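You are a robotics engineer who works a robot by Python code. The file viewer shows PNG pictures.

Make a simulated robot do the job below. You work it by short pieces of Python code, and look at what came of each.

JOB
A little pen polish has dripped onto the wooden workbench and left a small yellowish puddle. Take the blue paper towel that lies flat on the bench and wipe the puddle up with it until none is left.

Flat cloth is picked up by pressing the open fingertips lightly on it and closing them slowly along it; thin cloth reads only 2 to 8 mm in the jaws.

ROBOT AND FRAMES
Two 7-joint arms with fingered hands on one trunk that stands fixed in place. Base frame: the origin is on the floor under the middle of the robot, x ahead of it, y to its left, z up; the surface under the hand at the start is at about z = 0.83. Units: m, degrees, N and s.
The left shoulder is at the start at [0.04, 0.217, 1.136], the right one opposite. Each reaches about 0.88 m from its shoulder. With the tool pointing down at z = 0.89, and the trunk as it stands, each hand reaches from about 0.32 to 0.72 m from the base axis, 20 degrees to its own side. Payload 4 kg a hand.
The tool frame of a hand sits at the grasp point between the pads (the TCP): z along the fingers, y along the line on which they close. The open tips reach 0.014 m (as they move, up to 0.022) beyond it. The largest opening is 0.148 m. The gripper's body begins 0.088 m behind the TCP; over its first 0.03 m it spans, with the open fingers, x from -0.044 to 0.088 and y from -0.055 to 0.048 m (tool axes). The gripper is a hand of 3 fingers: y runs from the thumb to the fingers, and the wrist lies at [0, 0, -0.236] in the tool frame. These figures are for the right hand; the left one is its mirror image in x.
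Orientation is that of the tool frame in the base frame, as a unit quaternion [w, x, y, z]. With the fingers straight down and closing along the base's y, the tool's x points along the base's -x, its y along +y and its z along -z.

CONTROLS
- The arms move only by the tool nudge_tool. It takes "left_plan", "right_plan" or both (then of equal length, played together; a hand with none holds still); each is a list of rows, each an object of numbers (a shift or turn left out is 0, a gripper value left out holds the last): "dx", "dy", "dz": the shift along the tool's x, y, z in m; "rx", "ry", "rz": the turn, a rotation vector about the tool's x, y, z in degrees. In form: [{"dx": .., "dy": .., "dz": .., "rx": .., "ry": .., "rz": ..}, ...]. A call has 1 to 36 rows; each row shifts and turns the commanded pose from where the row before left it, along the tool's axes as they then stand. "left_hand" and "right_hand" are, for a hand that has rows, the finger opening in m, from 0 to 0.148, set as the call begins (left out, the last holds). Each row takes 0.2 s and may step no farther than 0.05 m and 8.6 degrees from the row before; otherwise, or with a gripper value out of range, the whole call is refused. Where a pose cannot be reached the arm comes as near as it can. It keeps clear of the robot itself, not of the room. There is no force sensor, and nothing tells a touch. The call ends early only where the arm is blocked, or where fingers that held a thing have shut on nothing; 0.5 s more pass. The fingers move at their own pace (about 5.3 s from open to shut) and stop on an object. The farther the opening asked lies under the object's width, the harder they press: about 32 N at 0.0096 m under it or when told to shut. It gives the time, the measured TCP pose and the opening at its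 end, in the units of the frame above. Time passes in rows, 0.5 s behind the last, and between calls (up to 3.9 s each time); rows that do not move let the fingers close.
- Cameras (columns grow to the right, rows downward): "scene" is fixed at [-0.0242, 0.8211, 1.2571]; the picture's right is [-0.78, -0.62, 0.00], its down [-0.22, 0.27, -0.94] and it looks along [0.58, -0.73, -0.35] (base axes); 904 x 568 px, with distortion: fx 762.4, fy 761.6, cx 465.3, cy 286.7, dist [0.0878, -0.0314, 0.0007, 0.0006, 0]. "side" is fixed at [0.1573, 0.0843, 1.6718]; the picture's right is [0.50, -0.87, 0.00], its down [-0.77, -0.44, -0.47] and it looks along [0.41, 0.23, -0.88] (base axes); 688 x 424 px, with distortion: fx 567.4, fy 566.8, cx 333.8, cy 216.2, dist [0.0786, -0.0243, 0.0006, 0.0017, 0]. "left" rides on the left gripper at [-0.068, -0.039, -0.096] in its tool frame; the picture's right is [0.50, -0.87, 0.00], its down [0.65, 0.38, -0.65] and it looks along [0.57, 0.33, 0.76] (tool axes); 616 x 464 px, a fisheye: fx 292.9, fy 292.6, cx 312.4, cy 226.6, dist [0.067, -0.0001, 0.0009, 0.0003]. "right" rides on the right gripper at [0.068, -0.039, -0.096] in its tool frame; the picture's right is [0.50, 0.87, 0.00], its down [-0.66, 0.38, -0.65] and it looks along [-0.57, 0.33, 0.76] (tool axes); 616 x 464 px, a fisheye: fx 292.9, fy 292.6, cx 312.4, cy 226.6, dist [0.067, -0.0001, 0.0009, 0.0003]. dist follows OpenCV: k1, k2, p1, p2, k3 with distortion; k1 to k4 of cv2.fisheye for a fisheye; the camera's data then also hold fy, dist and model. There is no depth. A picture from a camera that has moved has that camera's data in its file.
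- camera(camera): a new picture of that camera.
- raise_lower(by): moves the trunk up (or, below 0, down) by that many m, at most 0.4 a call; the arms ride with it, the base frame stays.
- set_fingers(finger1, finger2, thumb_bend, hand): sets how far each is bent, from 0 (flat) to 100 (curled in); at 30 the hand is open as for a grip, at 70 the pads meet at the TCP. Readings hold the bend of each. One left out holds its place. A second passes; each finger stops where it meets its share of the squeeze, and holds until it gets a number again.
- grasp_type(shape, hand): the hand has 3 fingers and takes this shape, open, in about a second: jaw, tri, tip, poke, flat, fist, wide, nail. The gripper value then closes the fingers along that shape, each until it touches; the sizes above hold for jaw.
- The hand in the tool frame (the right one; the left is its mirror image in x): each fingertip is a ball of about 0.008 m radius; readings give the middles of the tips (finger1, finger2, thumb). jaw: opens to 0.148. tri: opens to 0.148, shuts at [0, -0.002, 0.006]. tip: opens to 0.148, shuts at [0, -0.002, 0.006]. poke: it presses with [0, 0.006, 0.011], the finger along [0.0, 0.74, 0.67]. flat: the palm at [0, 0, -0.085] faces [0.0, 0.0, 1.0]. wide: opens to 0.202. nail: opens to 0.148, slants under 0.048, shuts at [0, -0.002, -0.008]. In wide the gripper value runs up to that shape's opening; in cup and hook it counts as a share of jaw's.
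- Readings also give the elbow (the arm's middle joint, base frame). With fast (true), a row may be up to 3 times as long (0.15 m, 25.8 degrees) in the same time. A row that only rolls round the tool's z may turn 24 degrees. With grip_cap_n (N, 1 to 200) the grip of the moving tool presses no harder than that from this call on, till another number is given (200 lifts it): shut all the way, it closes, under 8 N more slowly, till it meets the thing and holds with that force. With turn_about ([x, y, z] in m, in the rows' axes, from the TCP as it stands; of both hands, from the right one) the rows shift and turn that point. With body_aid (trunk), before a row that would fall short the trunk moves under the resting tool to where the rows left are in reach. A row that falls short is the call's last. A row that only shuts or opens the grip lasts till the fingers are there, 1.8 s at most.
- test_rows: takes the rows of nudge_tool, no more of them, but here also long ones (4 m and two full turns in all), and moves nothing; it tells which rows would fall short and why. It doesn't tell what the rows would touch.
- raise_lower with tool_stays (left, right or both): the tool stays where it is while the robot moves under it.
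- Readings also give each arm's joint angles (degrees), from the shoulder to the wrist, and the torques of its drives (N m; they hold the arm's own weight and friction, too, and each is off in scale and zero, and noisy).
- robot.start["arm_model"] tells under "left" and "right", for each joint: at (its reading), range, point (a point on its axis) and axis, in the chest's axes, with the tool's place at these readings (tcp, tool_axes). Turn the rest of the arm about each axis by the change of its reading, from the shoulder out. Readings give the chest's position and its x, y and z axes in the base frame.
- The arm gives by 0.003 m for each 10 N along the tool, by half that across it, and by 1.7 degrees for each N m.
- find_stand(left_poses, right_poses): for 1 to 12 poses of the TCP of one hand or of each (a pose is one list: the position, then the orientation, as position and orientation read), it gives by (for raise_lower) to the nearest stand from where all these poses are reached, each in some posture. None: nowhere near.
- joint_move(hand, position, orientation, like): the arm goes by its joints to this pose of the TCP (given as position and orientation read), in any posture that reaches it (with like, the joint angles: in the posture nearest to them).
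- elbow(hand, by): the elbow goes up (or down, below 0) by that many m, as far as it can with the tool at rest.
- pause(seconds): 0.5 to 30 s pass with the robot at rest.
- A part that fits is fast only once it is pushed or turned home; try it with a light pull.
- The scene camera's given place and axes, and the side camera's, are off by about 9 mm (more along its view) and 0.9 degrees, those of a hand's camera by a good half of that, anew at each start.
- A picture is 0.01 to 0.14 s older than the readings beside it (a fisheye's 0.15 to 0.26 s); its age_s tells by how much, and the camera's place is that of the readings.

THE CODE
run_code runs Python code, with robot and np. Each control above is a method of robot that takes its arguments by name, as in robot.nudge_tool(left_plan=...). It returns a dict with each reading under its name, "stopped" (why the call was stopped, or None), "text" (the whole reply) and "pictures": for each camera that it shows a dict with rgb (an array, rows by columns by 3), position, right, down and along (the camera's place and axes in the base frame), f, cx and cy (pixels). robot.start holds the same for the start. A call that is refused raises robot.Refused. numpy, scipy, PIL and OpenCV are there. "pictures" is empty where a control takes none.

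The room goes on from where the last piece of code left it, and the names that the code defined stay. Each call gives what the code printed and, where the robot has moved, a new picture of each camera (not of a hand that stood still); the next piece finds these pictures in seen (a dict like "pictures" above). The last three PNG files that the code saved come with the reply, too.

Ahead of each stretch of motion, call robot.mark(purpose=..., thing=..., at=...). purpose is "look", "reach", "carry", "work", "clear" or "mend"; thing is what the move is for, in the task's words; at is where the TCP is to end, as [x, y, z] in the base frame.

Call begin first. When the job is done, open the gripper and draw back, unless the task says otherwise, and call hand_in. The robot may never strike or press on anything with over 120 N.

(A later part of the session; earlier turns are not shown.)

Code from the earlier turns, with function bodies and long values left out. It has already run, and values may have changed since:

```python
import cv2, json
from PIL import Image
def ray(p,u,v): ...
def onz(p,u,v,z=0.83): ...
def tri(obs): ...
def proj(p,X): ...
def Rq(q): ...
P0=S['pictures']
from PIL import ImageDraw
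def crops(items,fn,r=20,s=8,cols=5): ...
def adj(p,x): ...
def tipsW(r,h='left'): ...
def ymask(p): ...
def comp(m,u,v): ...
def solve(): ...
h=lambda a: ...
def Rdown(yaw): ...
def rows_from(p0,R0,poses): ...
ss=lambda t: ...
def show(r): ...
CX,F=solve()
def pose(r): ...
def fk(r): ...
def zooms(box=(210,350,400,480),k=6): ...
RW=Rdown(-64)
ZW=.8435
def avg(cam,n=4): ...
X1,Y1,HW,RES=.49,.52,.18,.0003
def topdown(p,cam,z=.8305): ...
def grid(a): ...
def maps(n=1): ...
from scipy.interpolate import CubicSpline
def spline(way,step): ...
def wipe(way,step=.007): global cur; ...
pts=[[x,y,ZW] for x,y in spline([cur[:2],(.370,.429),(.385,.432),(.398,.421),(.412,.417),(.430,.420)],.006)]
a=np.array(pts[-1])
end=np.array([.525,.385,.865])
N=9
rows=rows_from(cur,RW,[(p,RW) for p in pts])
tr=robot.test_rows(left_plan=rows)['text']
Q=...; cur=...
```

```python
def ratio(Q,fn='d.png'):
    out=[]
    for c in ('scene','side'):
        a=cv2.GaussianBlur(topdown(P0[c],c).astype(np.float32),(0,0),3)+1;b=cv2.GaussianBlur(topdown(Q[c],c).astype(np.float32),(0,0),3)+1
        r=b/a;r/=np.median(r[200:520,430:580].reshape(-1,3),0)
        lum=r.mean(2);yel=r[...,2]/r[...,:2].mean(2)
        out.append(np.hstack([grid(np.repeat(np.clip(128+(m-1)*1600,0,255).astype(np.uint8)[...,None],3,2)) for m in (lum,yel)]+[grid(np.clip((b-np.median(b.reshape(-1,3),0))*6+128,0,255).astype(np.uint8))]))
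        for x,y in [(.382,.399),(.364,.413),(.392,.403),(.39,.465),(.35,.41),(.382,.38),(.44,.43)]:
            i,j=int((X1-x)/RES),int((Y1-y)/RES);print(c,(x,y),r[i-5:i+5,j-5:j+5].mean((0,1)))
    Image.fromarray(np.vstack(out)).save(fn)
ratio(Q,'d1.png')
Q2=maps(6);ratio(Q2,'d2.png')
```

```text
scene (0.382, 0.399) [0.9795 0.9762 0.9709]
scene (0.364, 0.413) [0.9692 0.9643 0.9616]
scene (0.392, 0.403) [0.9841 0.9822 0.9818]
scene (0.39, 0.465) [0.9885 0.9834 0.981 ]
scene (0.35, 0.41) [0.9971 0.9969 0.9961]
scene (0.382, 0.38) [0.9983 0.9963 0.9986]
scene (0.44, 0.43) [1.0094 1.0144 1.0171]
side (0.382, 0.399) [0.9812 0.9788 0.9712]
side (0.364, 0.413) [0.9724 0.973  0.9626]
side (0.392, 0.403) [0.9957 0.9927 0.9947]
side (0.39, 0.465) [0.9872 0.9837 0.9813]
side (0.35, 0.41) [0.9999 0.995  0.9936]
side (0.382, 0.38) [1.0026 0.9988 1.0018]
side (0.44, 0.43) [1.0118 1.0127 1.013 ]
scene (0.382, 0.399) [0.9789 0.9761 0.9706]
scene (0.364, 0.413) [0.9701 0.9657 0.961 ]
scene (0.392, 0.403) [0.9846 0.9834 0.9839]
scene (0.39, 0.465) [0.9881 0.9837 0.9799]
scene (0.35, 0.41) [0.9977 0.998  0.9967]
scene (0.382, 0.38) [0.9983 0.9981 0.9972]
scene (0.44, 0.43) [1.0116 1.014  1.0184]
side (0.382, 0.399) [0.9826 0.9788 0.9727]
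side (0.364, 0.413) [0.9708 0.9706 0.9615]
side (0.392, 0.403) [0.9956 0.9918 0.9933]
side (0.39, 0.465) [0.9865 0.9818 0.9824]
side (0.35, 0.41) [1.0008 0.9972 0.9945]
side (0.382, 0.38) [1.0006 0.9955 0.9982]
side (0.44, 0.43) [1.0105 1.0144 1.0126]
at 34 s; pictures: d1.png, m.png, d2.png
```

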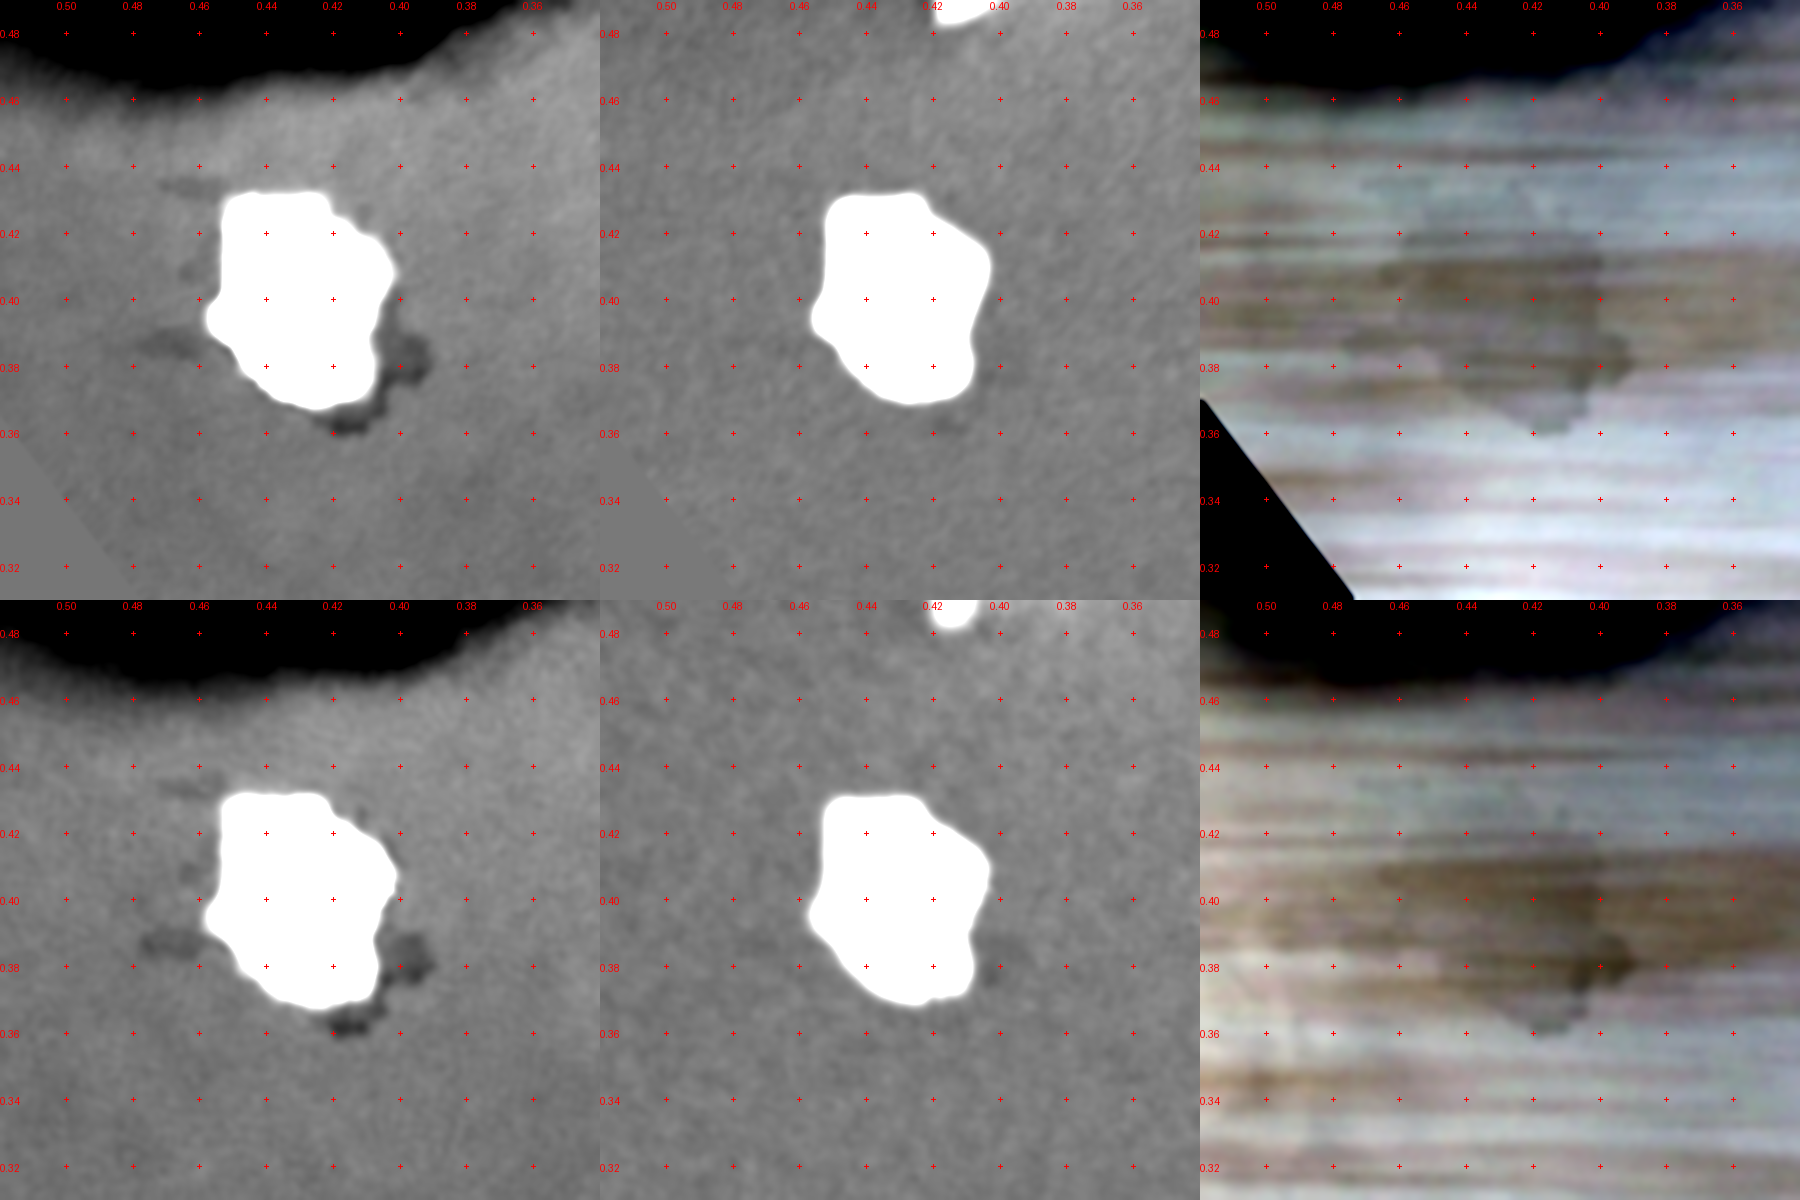

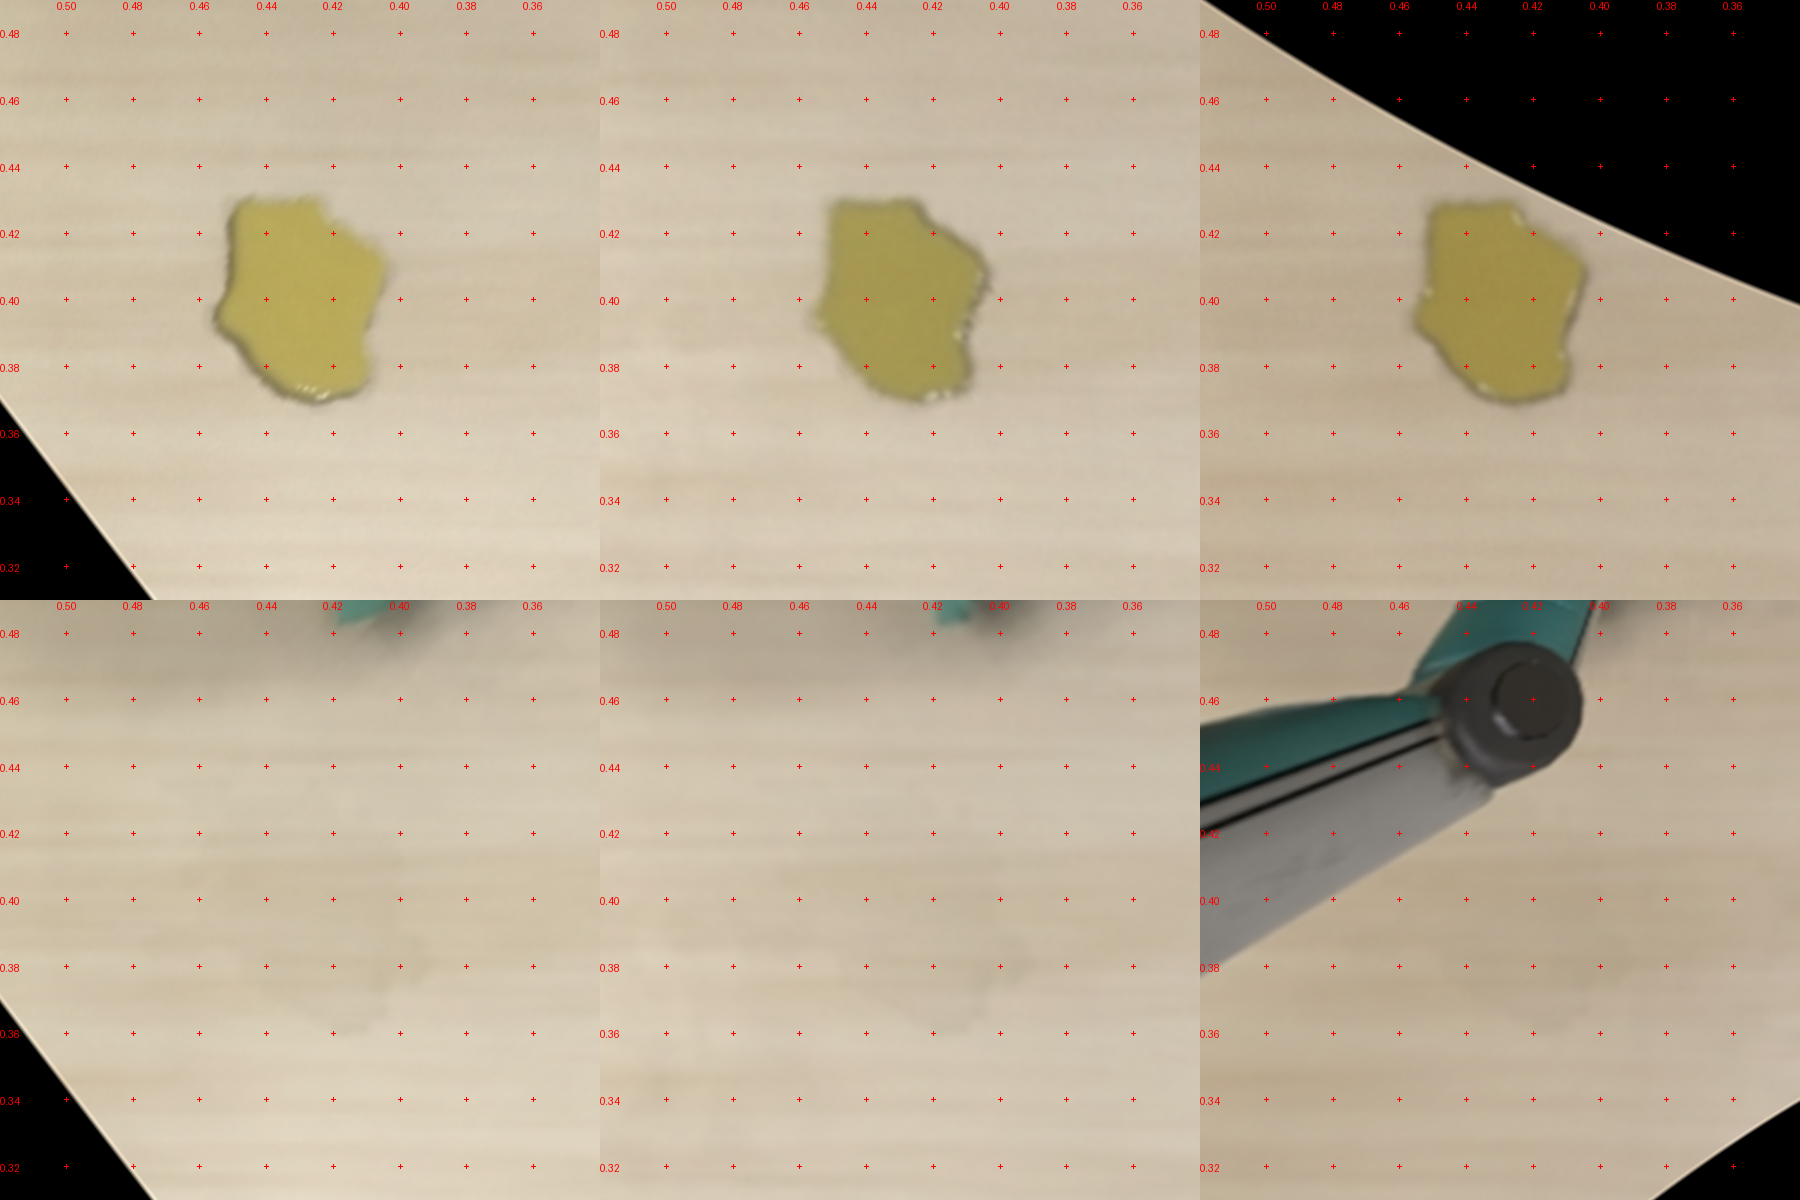

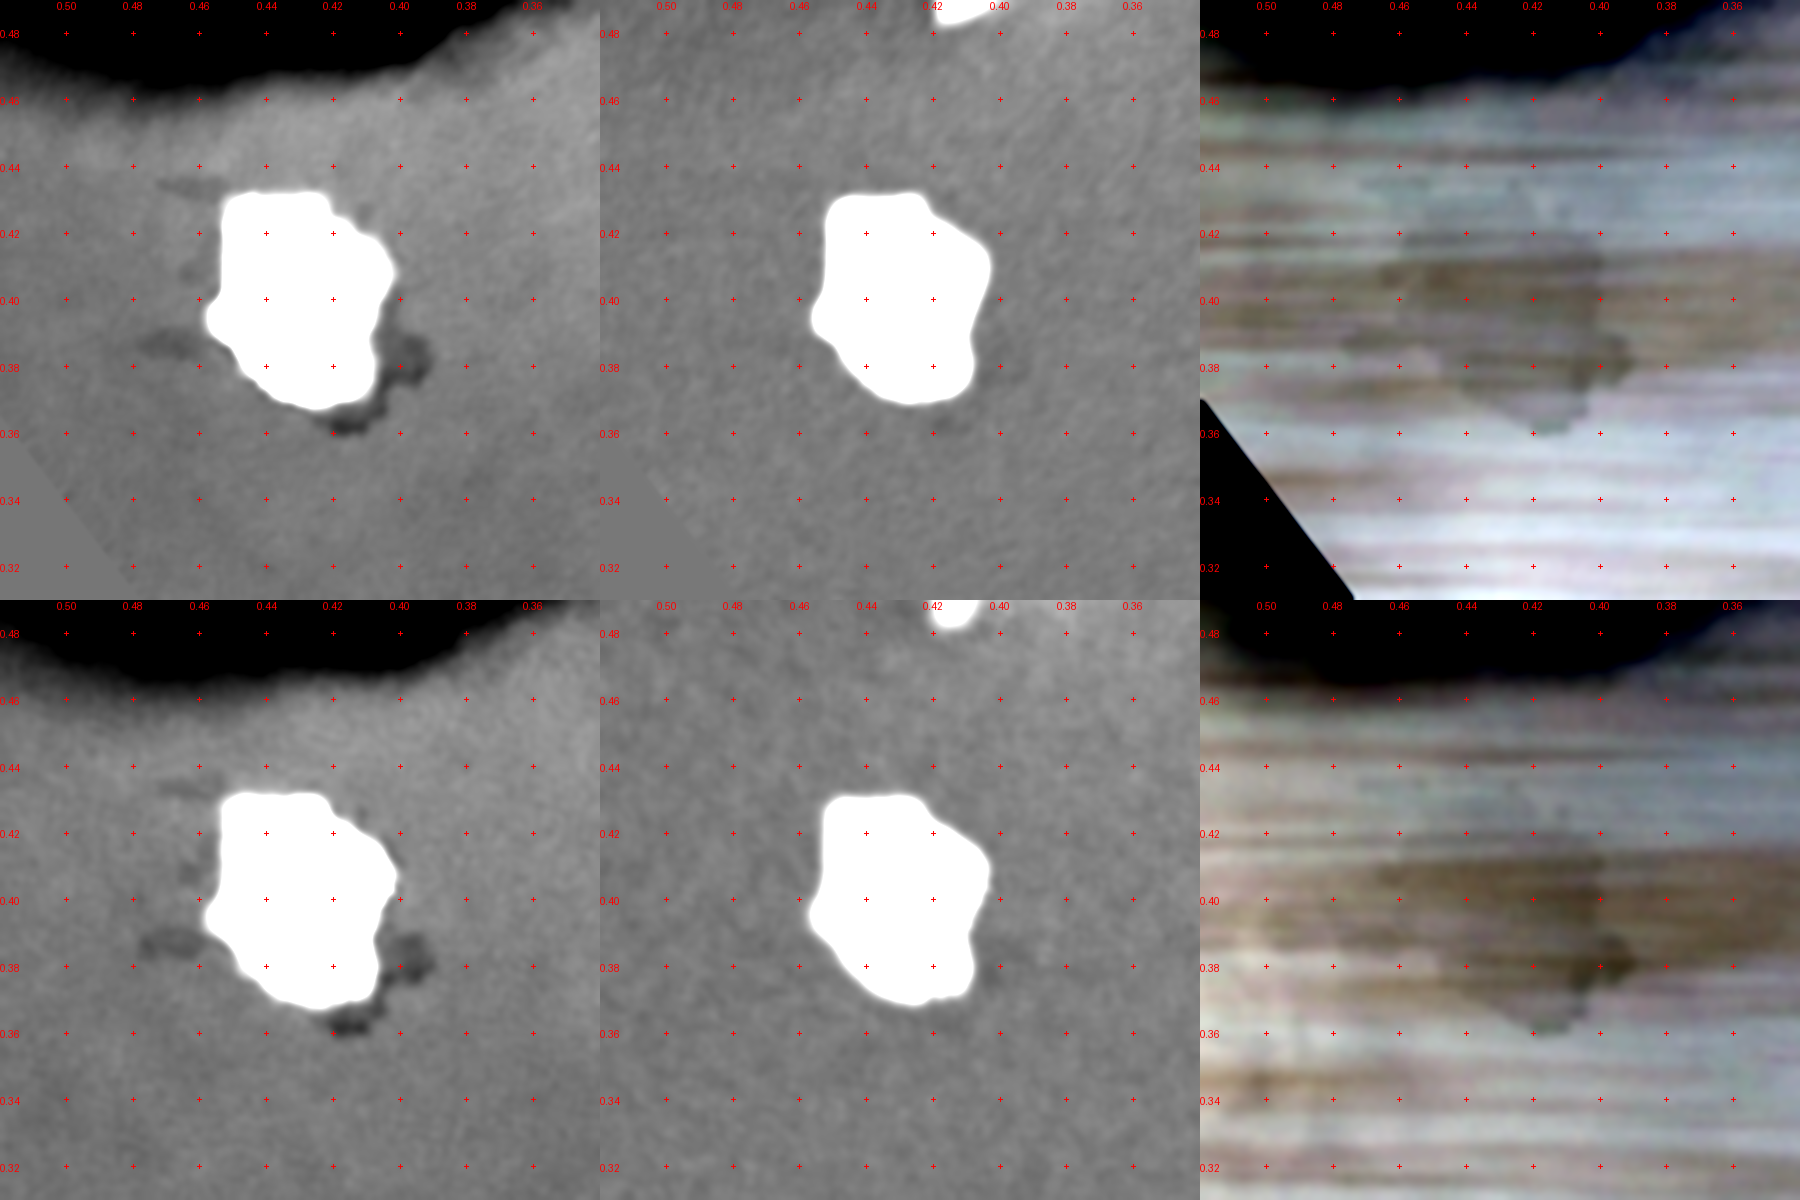

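```python
r=robot.pause(seconds=12);print(r['t'])
Q3=maps(5);ratio(Q3,'d2.png')
```

```text
45.6
scene (0.382, 0.399) [0.996  0.9937 0.9906]
scene (0.364, 0.413) [0.9916 0.9907 0.9921]
scene (0.392, 0.403) [1.0012 1.0012 1.0047]
scene (0.39, 0.465) [0.9984 0.9953 0.9955]
scene (0.35, 0.41) [0.998  0.9985 0.9995]
scene (0.382, 0.38) [0.9986 0.9976 0.9993]
scene (0.44, 0.43) [1.0108 1.0135 1.016 ]
side (0.382, 0.399) [1.001  0.9991 0.9919]
side (0.364, 0.413) [0.9952 0.9974 0.9938]
side (0.392, 0.403) [1.0113 1.0088 1.0142]
side (0.39, 0.465) [0.9962 0.9937 0.993 ]
side (0.35, 0.41) [0.9993 0.9968 0.9965]
side (0.382, 0.38) [1.0019 0.9963 0.9995]
side (0.44, 0.43) [1.0099 1.0138 1.0114]
at 46 s; pictures: scene, side, m.png, d2.png
```

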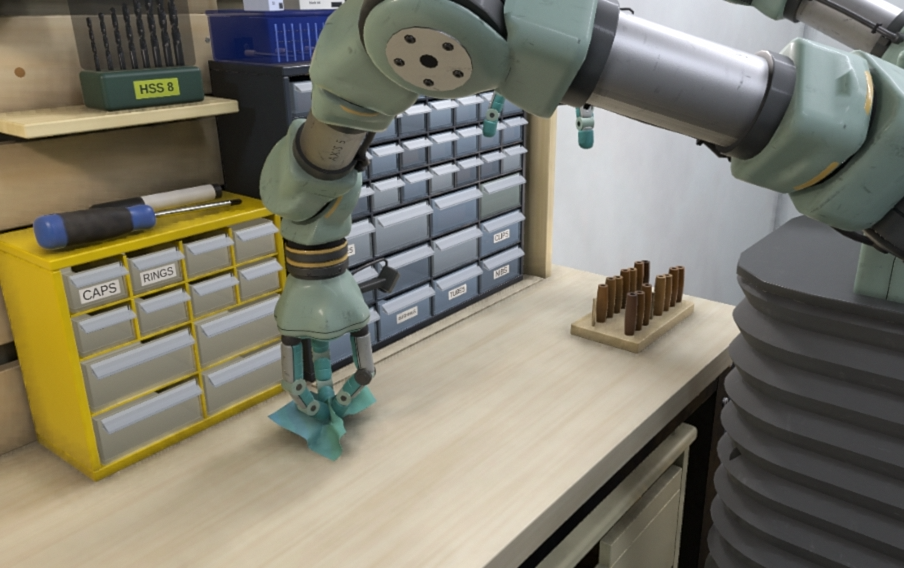

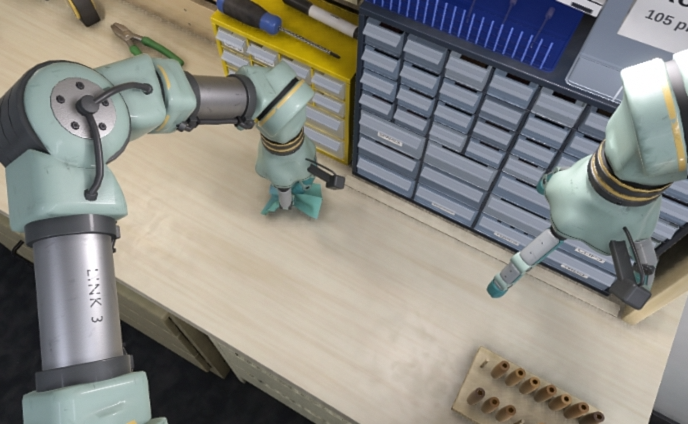

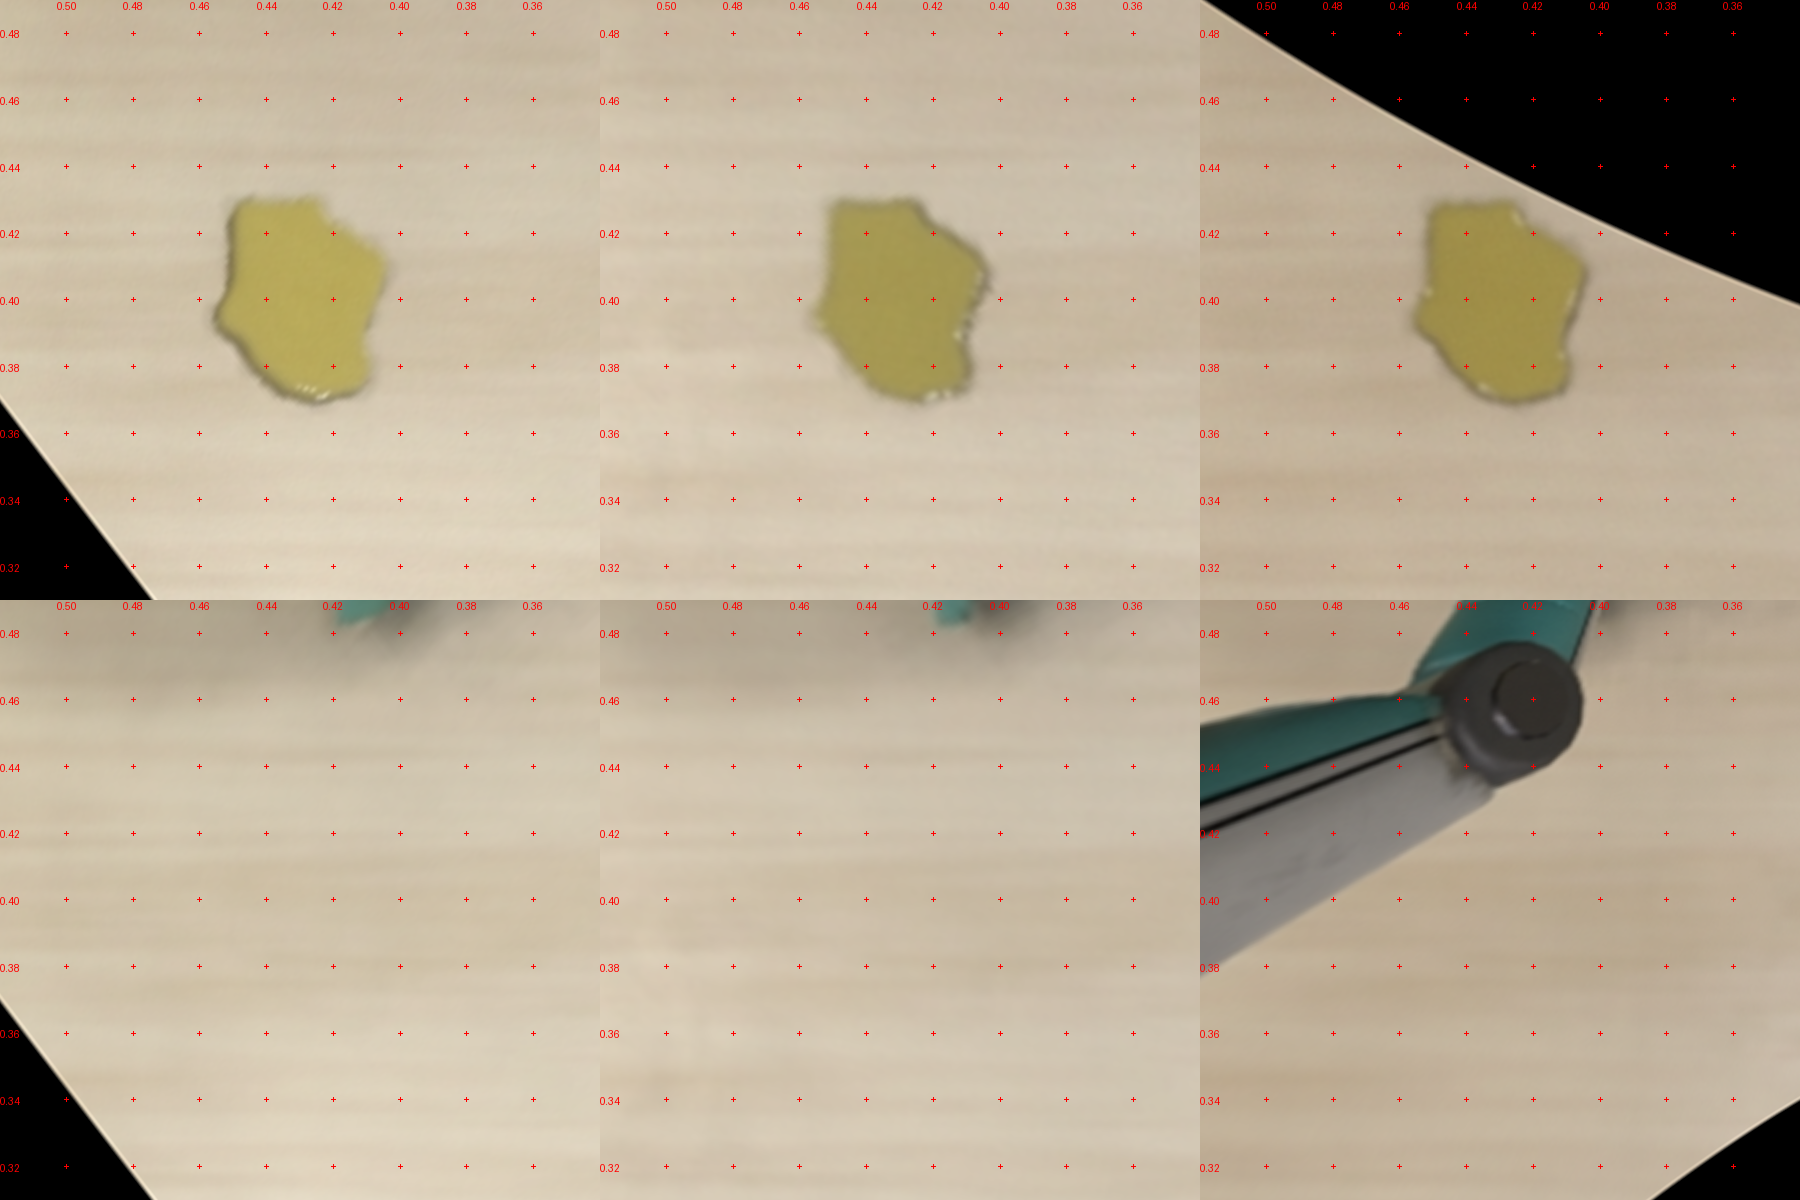

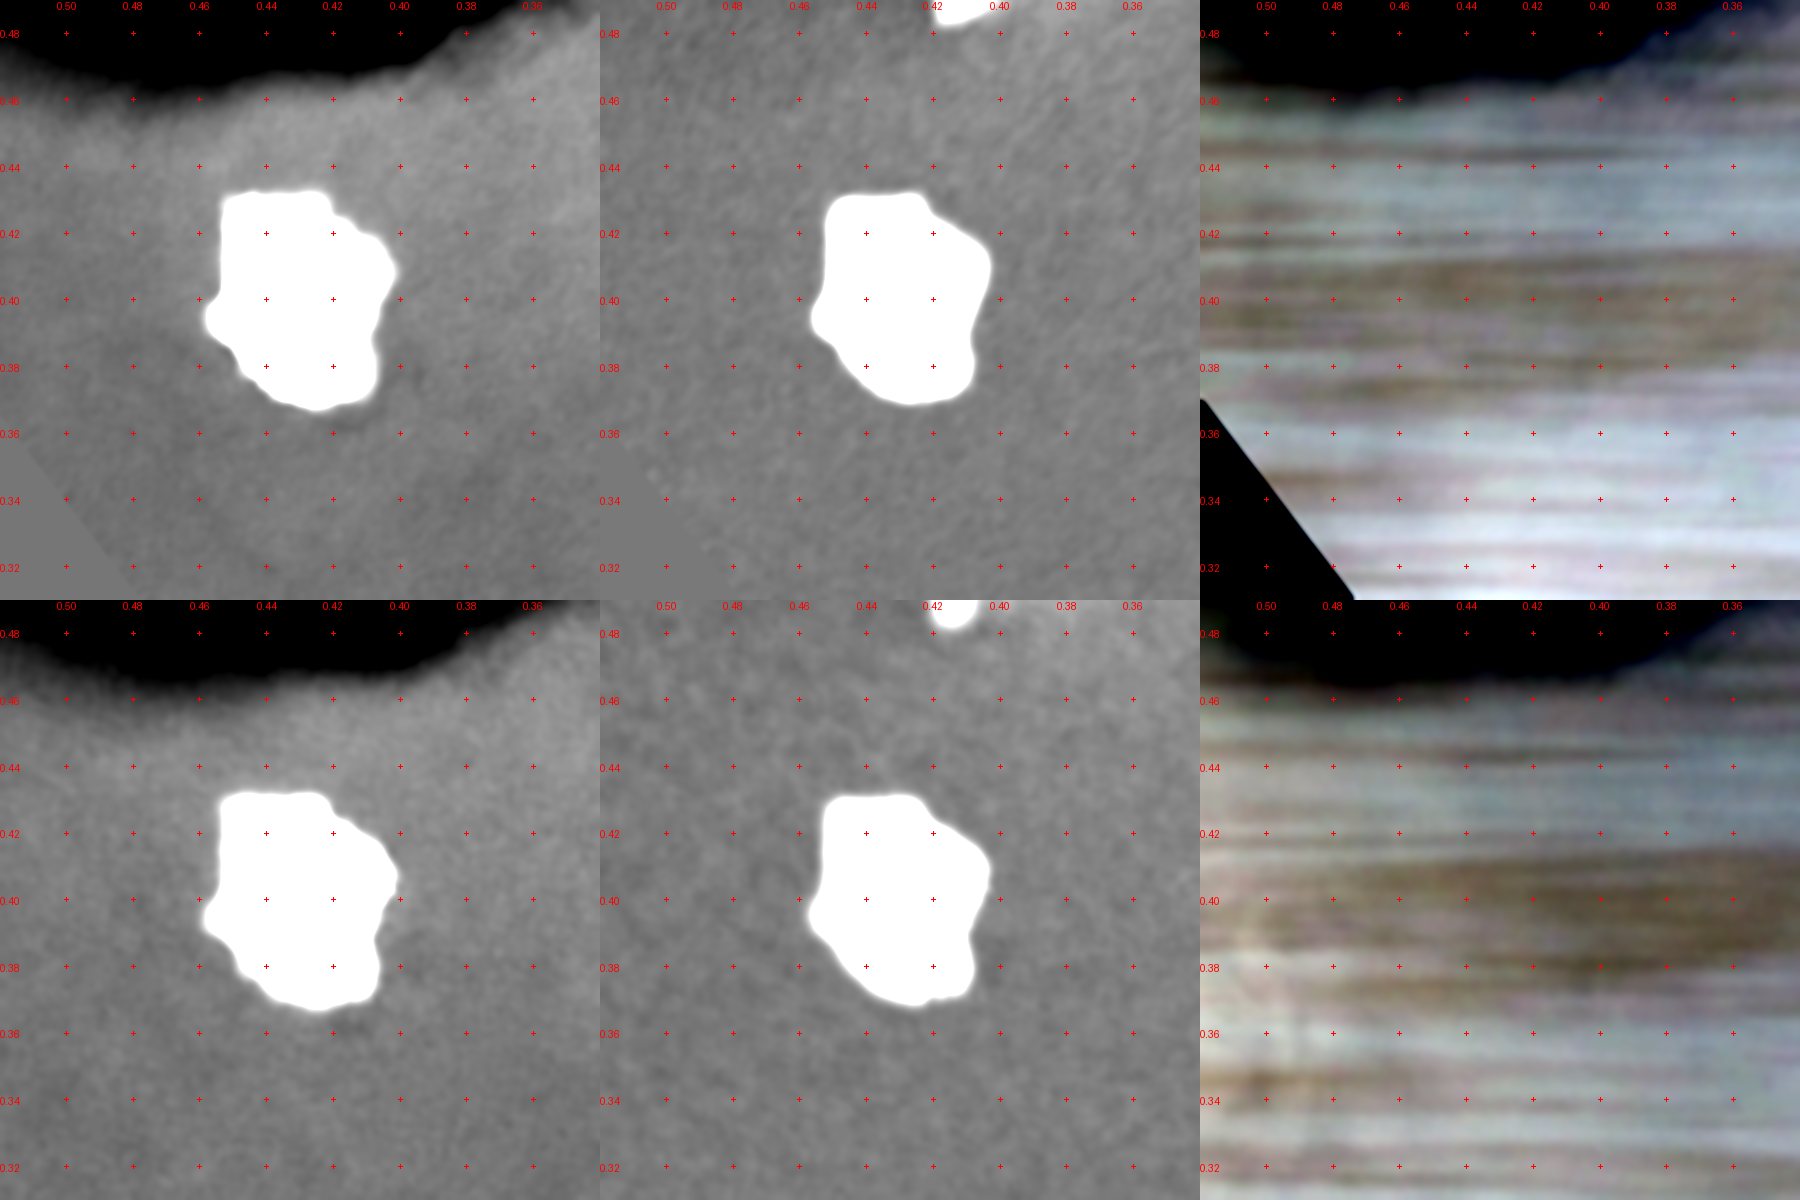

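```python
end=np.array([.545,.386,.8485]);N=4
pts=[[*(cur[:2]+(end[:2]-cur[:2])*ss(i/3)),cur[2]+(end[2]-cur[2])*ss(i/N)] for i in range(1,N+1)]
back=np.array([.44,.45,1.02])
up=[end+[0,0,z] for z in (0,.0005,.001,.002,.003,.005,.008)]
a=up[-1];M=12
up+=[[*(a[:2]+(back[:2]-a[:2])*ss((i/M-.25)/.75)),a[2]+(back[2]-a[2])*(.15*i/M+.85*ss(i/M))] for i in range(1,M+1)]
tr=robot.test_rows(left_plan=rows_from(cur,RW,[(p,RW) for p in pts+up]))['text'];print(tr)
if tr.startswith('every'):
    robot.mark(purpose='carry',thing='blue paper towel',at=end.tolist())
    r9=robot.nudge_tool(left_plan=rows_from(cur,RW,[(p,RW) for p in pts]));show(r9);cur=end.copy()
    if not r9['stopped']:
        robot.mark(purpose='clear',thing='blue paper towel',at=back.tolist())
        r10=robot.nudge_tool(left_plan=rows_from(cur,RW,[(p,RW) for p in up]),left_hand=0.10);show(r10);cur=back.copy()
        zooms((200,340,480,560),4);Q4=maps(3)
```

```text
every row is in reach
left fingertips at the last pose, as now bent (base frame): [[0.449, 0.445, 1.014], [0.442, 0.457, 1.014], [0.433, 0.446, 1.013]]
t 46.7
stopped None
left_position [0.5448, 0.3858, 0.8477]
left_orientation [-0.001, 0.528, 0.849, 0.0]
left_opening 0.0023
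left_bend [70.0, 70.0, 70.0]
left_fingertips [[-0.008, 0.0052, 0.0048], [0.0063, 0.0055, 0.0053], [0.0004, -0.0082, 0.0058]]
left_joint angles [-63.6, 140.7, 27.8, 81.6, -73.7, 61.9, -151.1]
left_joint torques [15.26, 4.4, 3.98, -1.76, -0.1, -0.03, 0.14]
chest position [0.005, 0.0018, 1.1337]
tips [[0.553  0.3809 0.8429]
 [0.5469 0.3939 0.8424]
 [0.5373 0.3825 0.8419]]
t 51.5
stopped None
left_position [0.4399, 0.4485, 1.0198]
left_orientation [0.0, 0.528, 0.849, 0.0]
left_opening 0.1003
left_bend [43.0, 43.0, 43.0]
left_fingertips [[-0.0505, 0.0285, 0.0067], [0.0507, 0.0287, 0.0063], [0.0007, -0.0581, 0.0059]]
left_joint angles [-26.5, 129.1, 14.1, 97.3, -80.2, 83.4, -162.4]
left_joint torques [10.33, 14.47, 4.67, -2.59, 0.12, 0.2, 0.12]
chest position [0.005, 0.0024, 1.1364]
tips [[0.4878 0.4158 1.0131]
 [0.4432 0.5067 1.0135]
 [0.3875 0.4234 1.0139]]
at 52 s; pictures: scene, left, side, s.png, l.png, m.png
```

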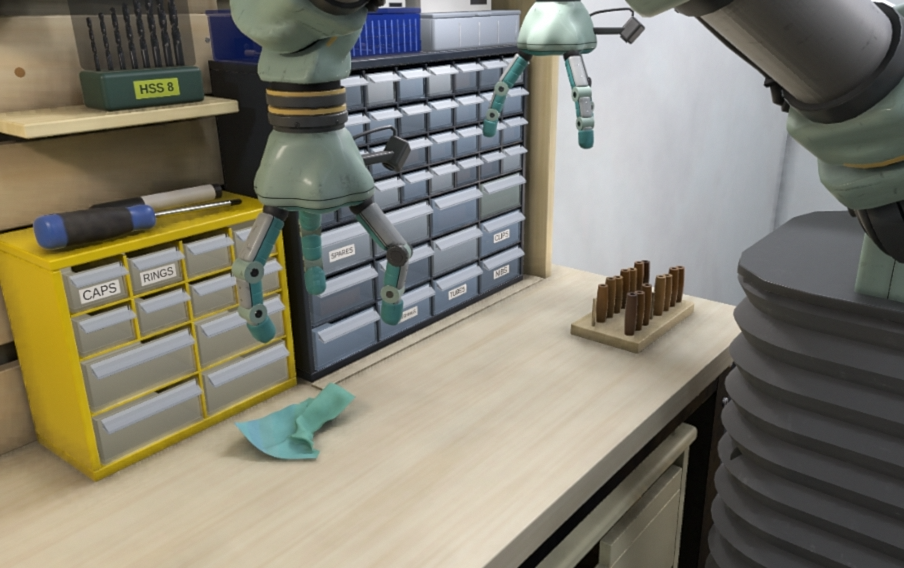

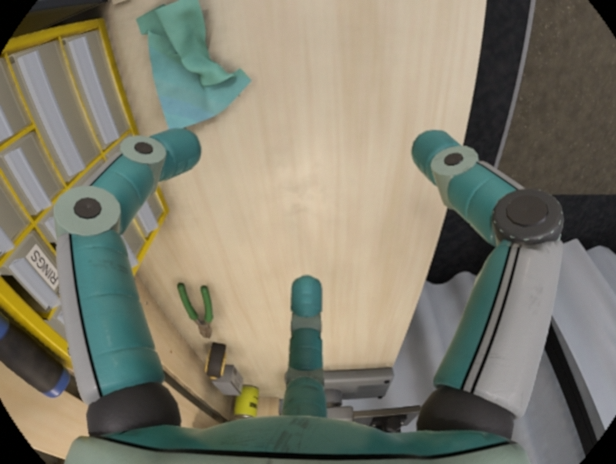

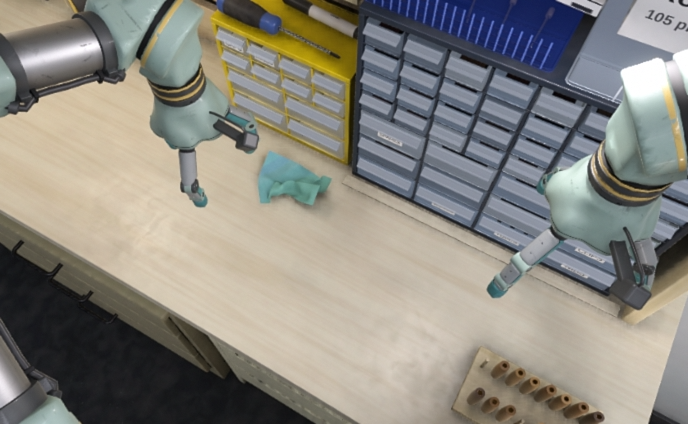

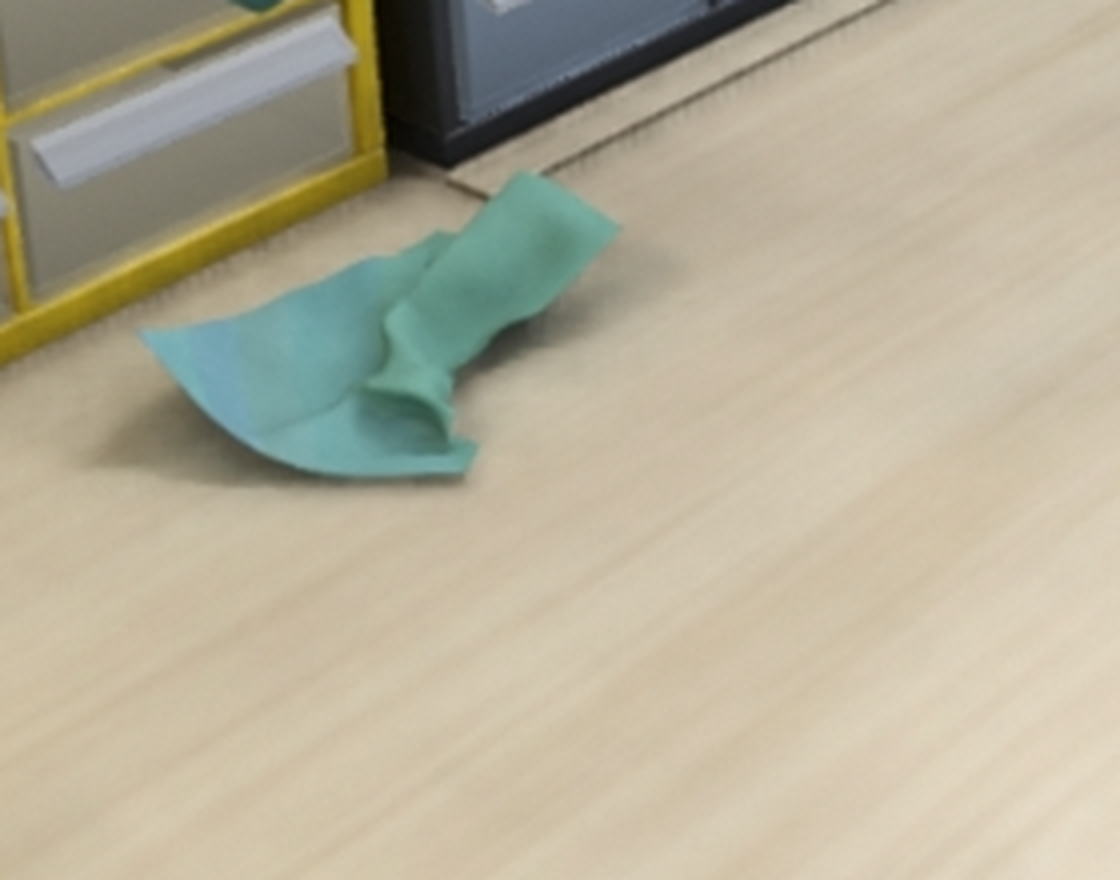

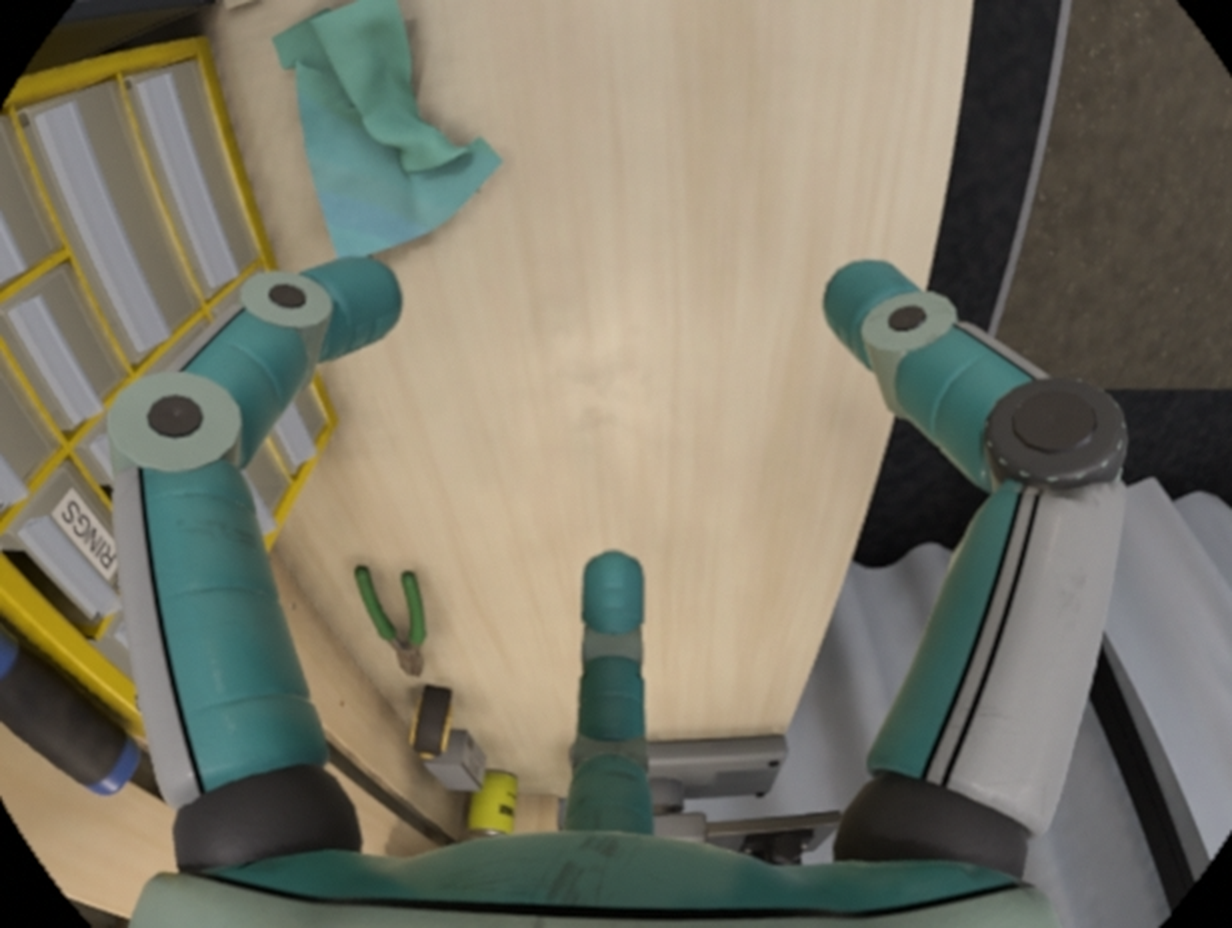

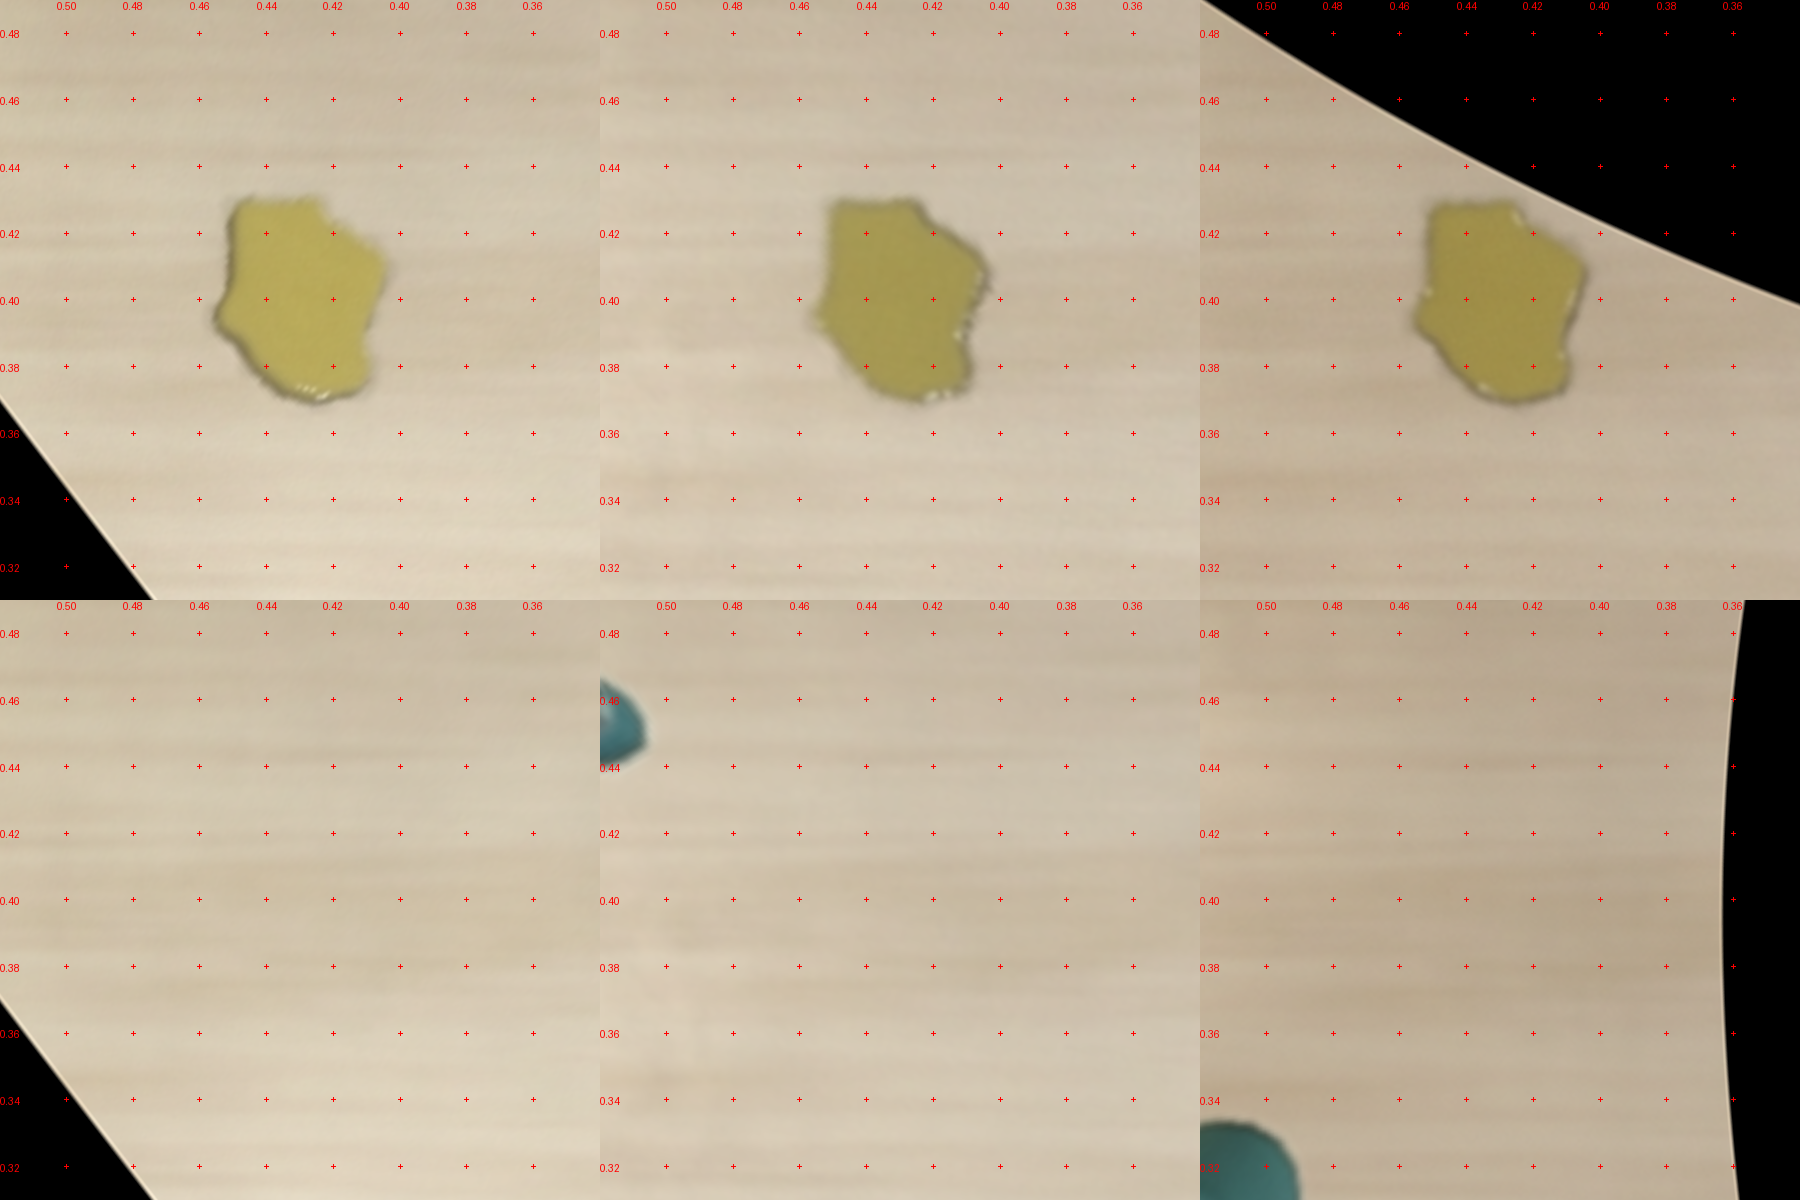

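Request:
hand_in()

```text
Handed in.
```

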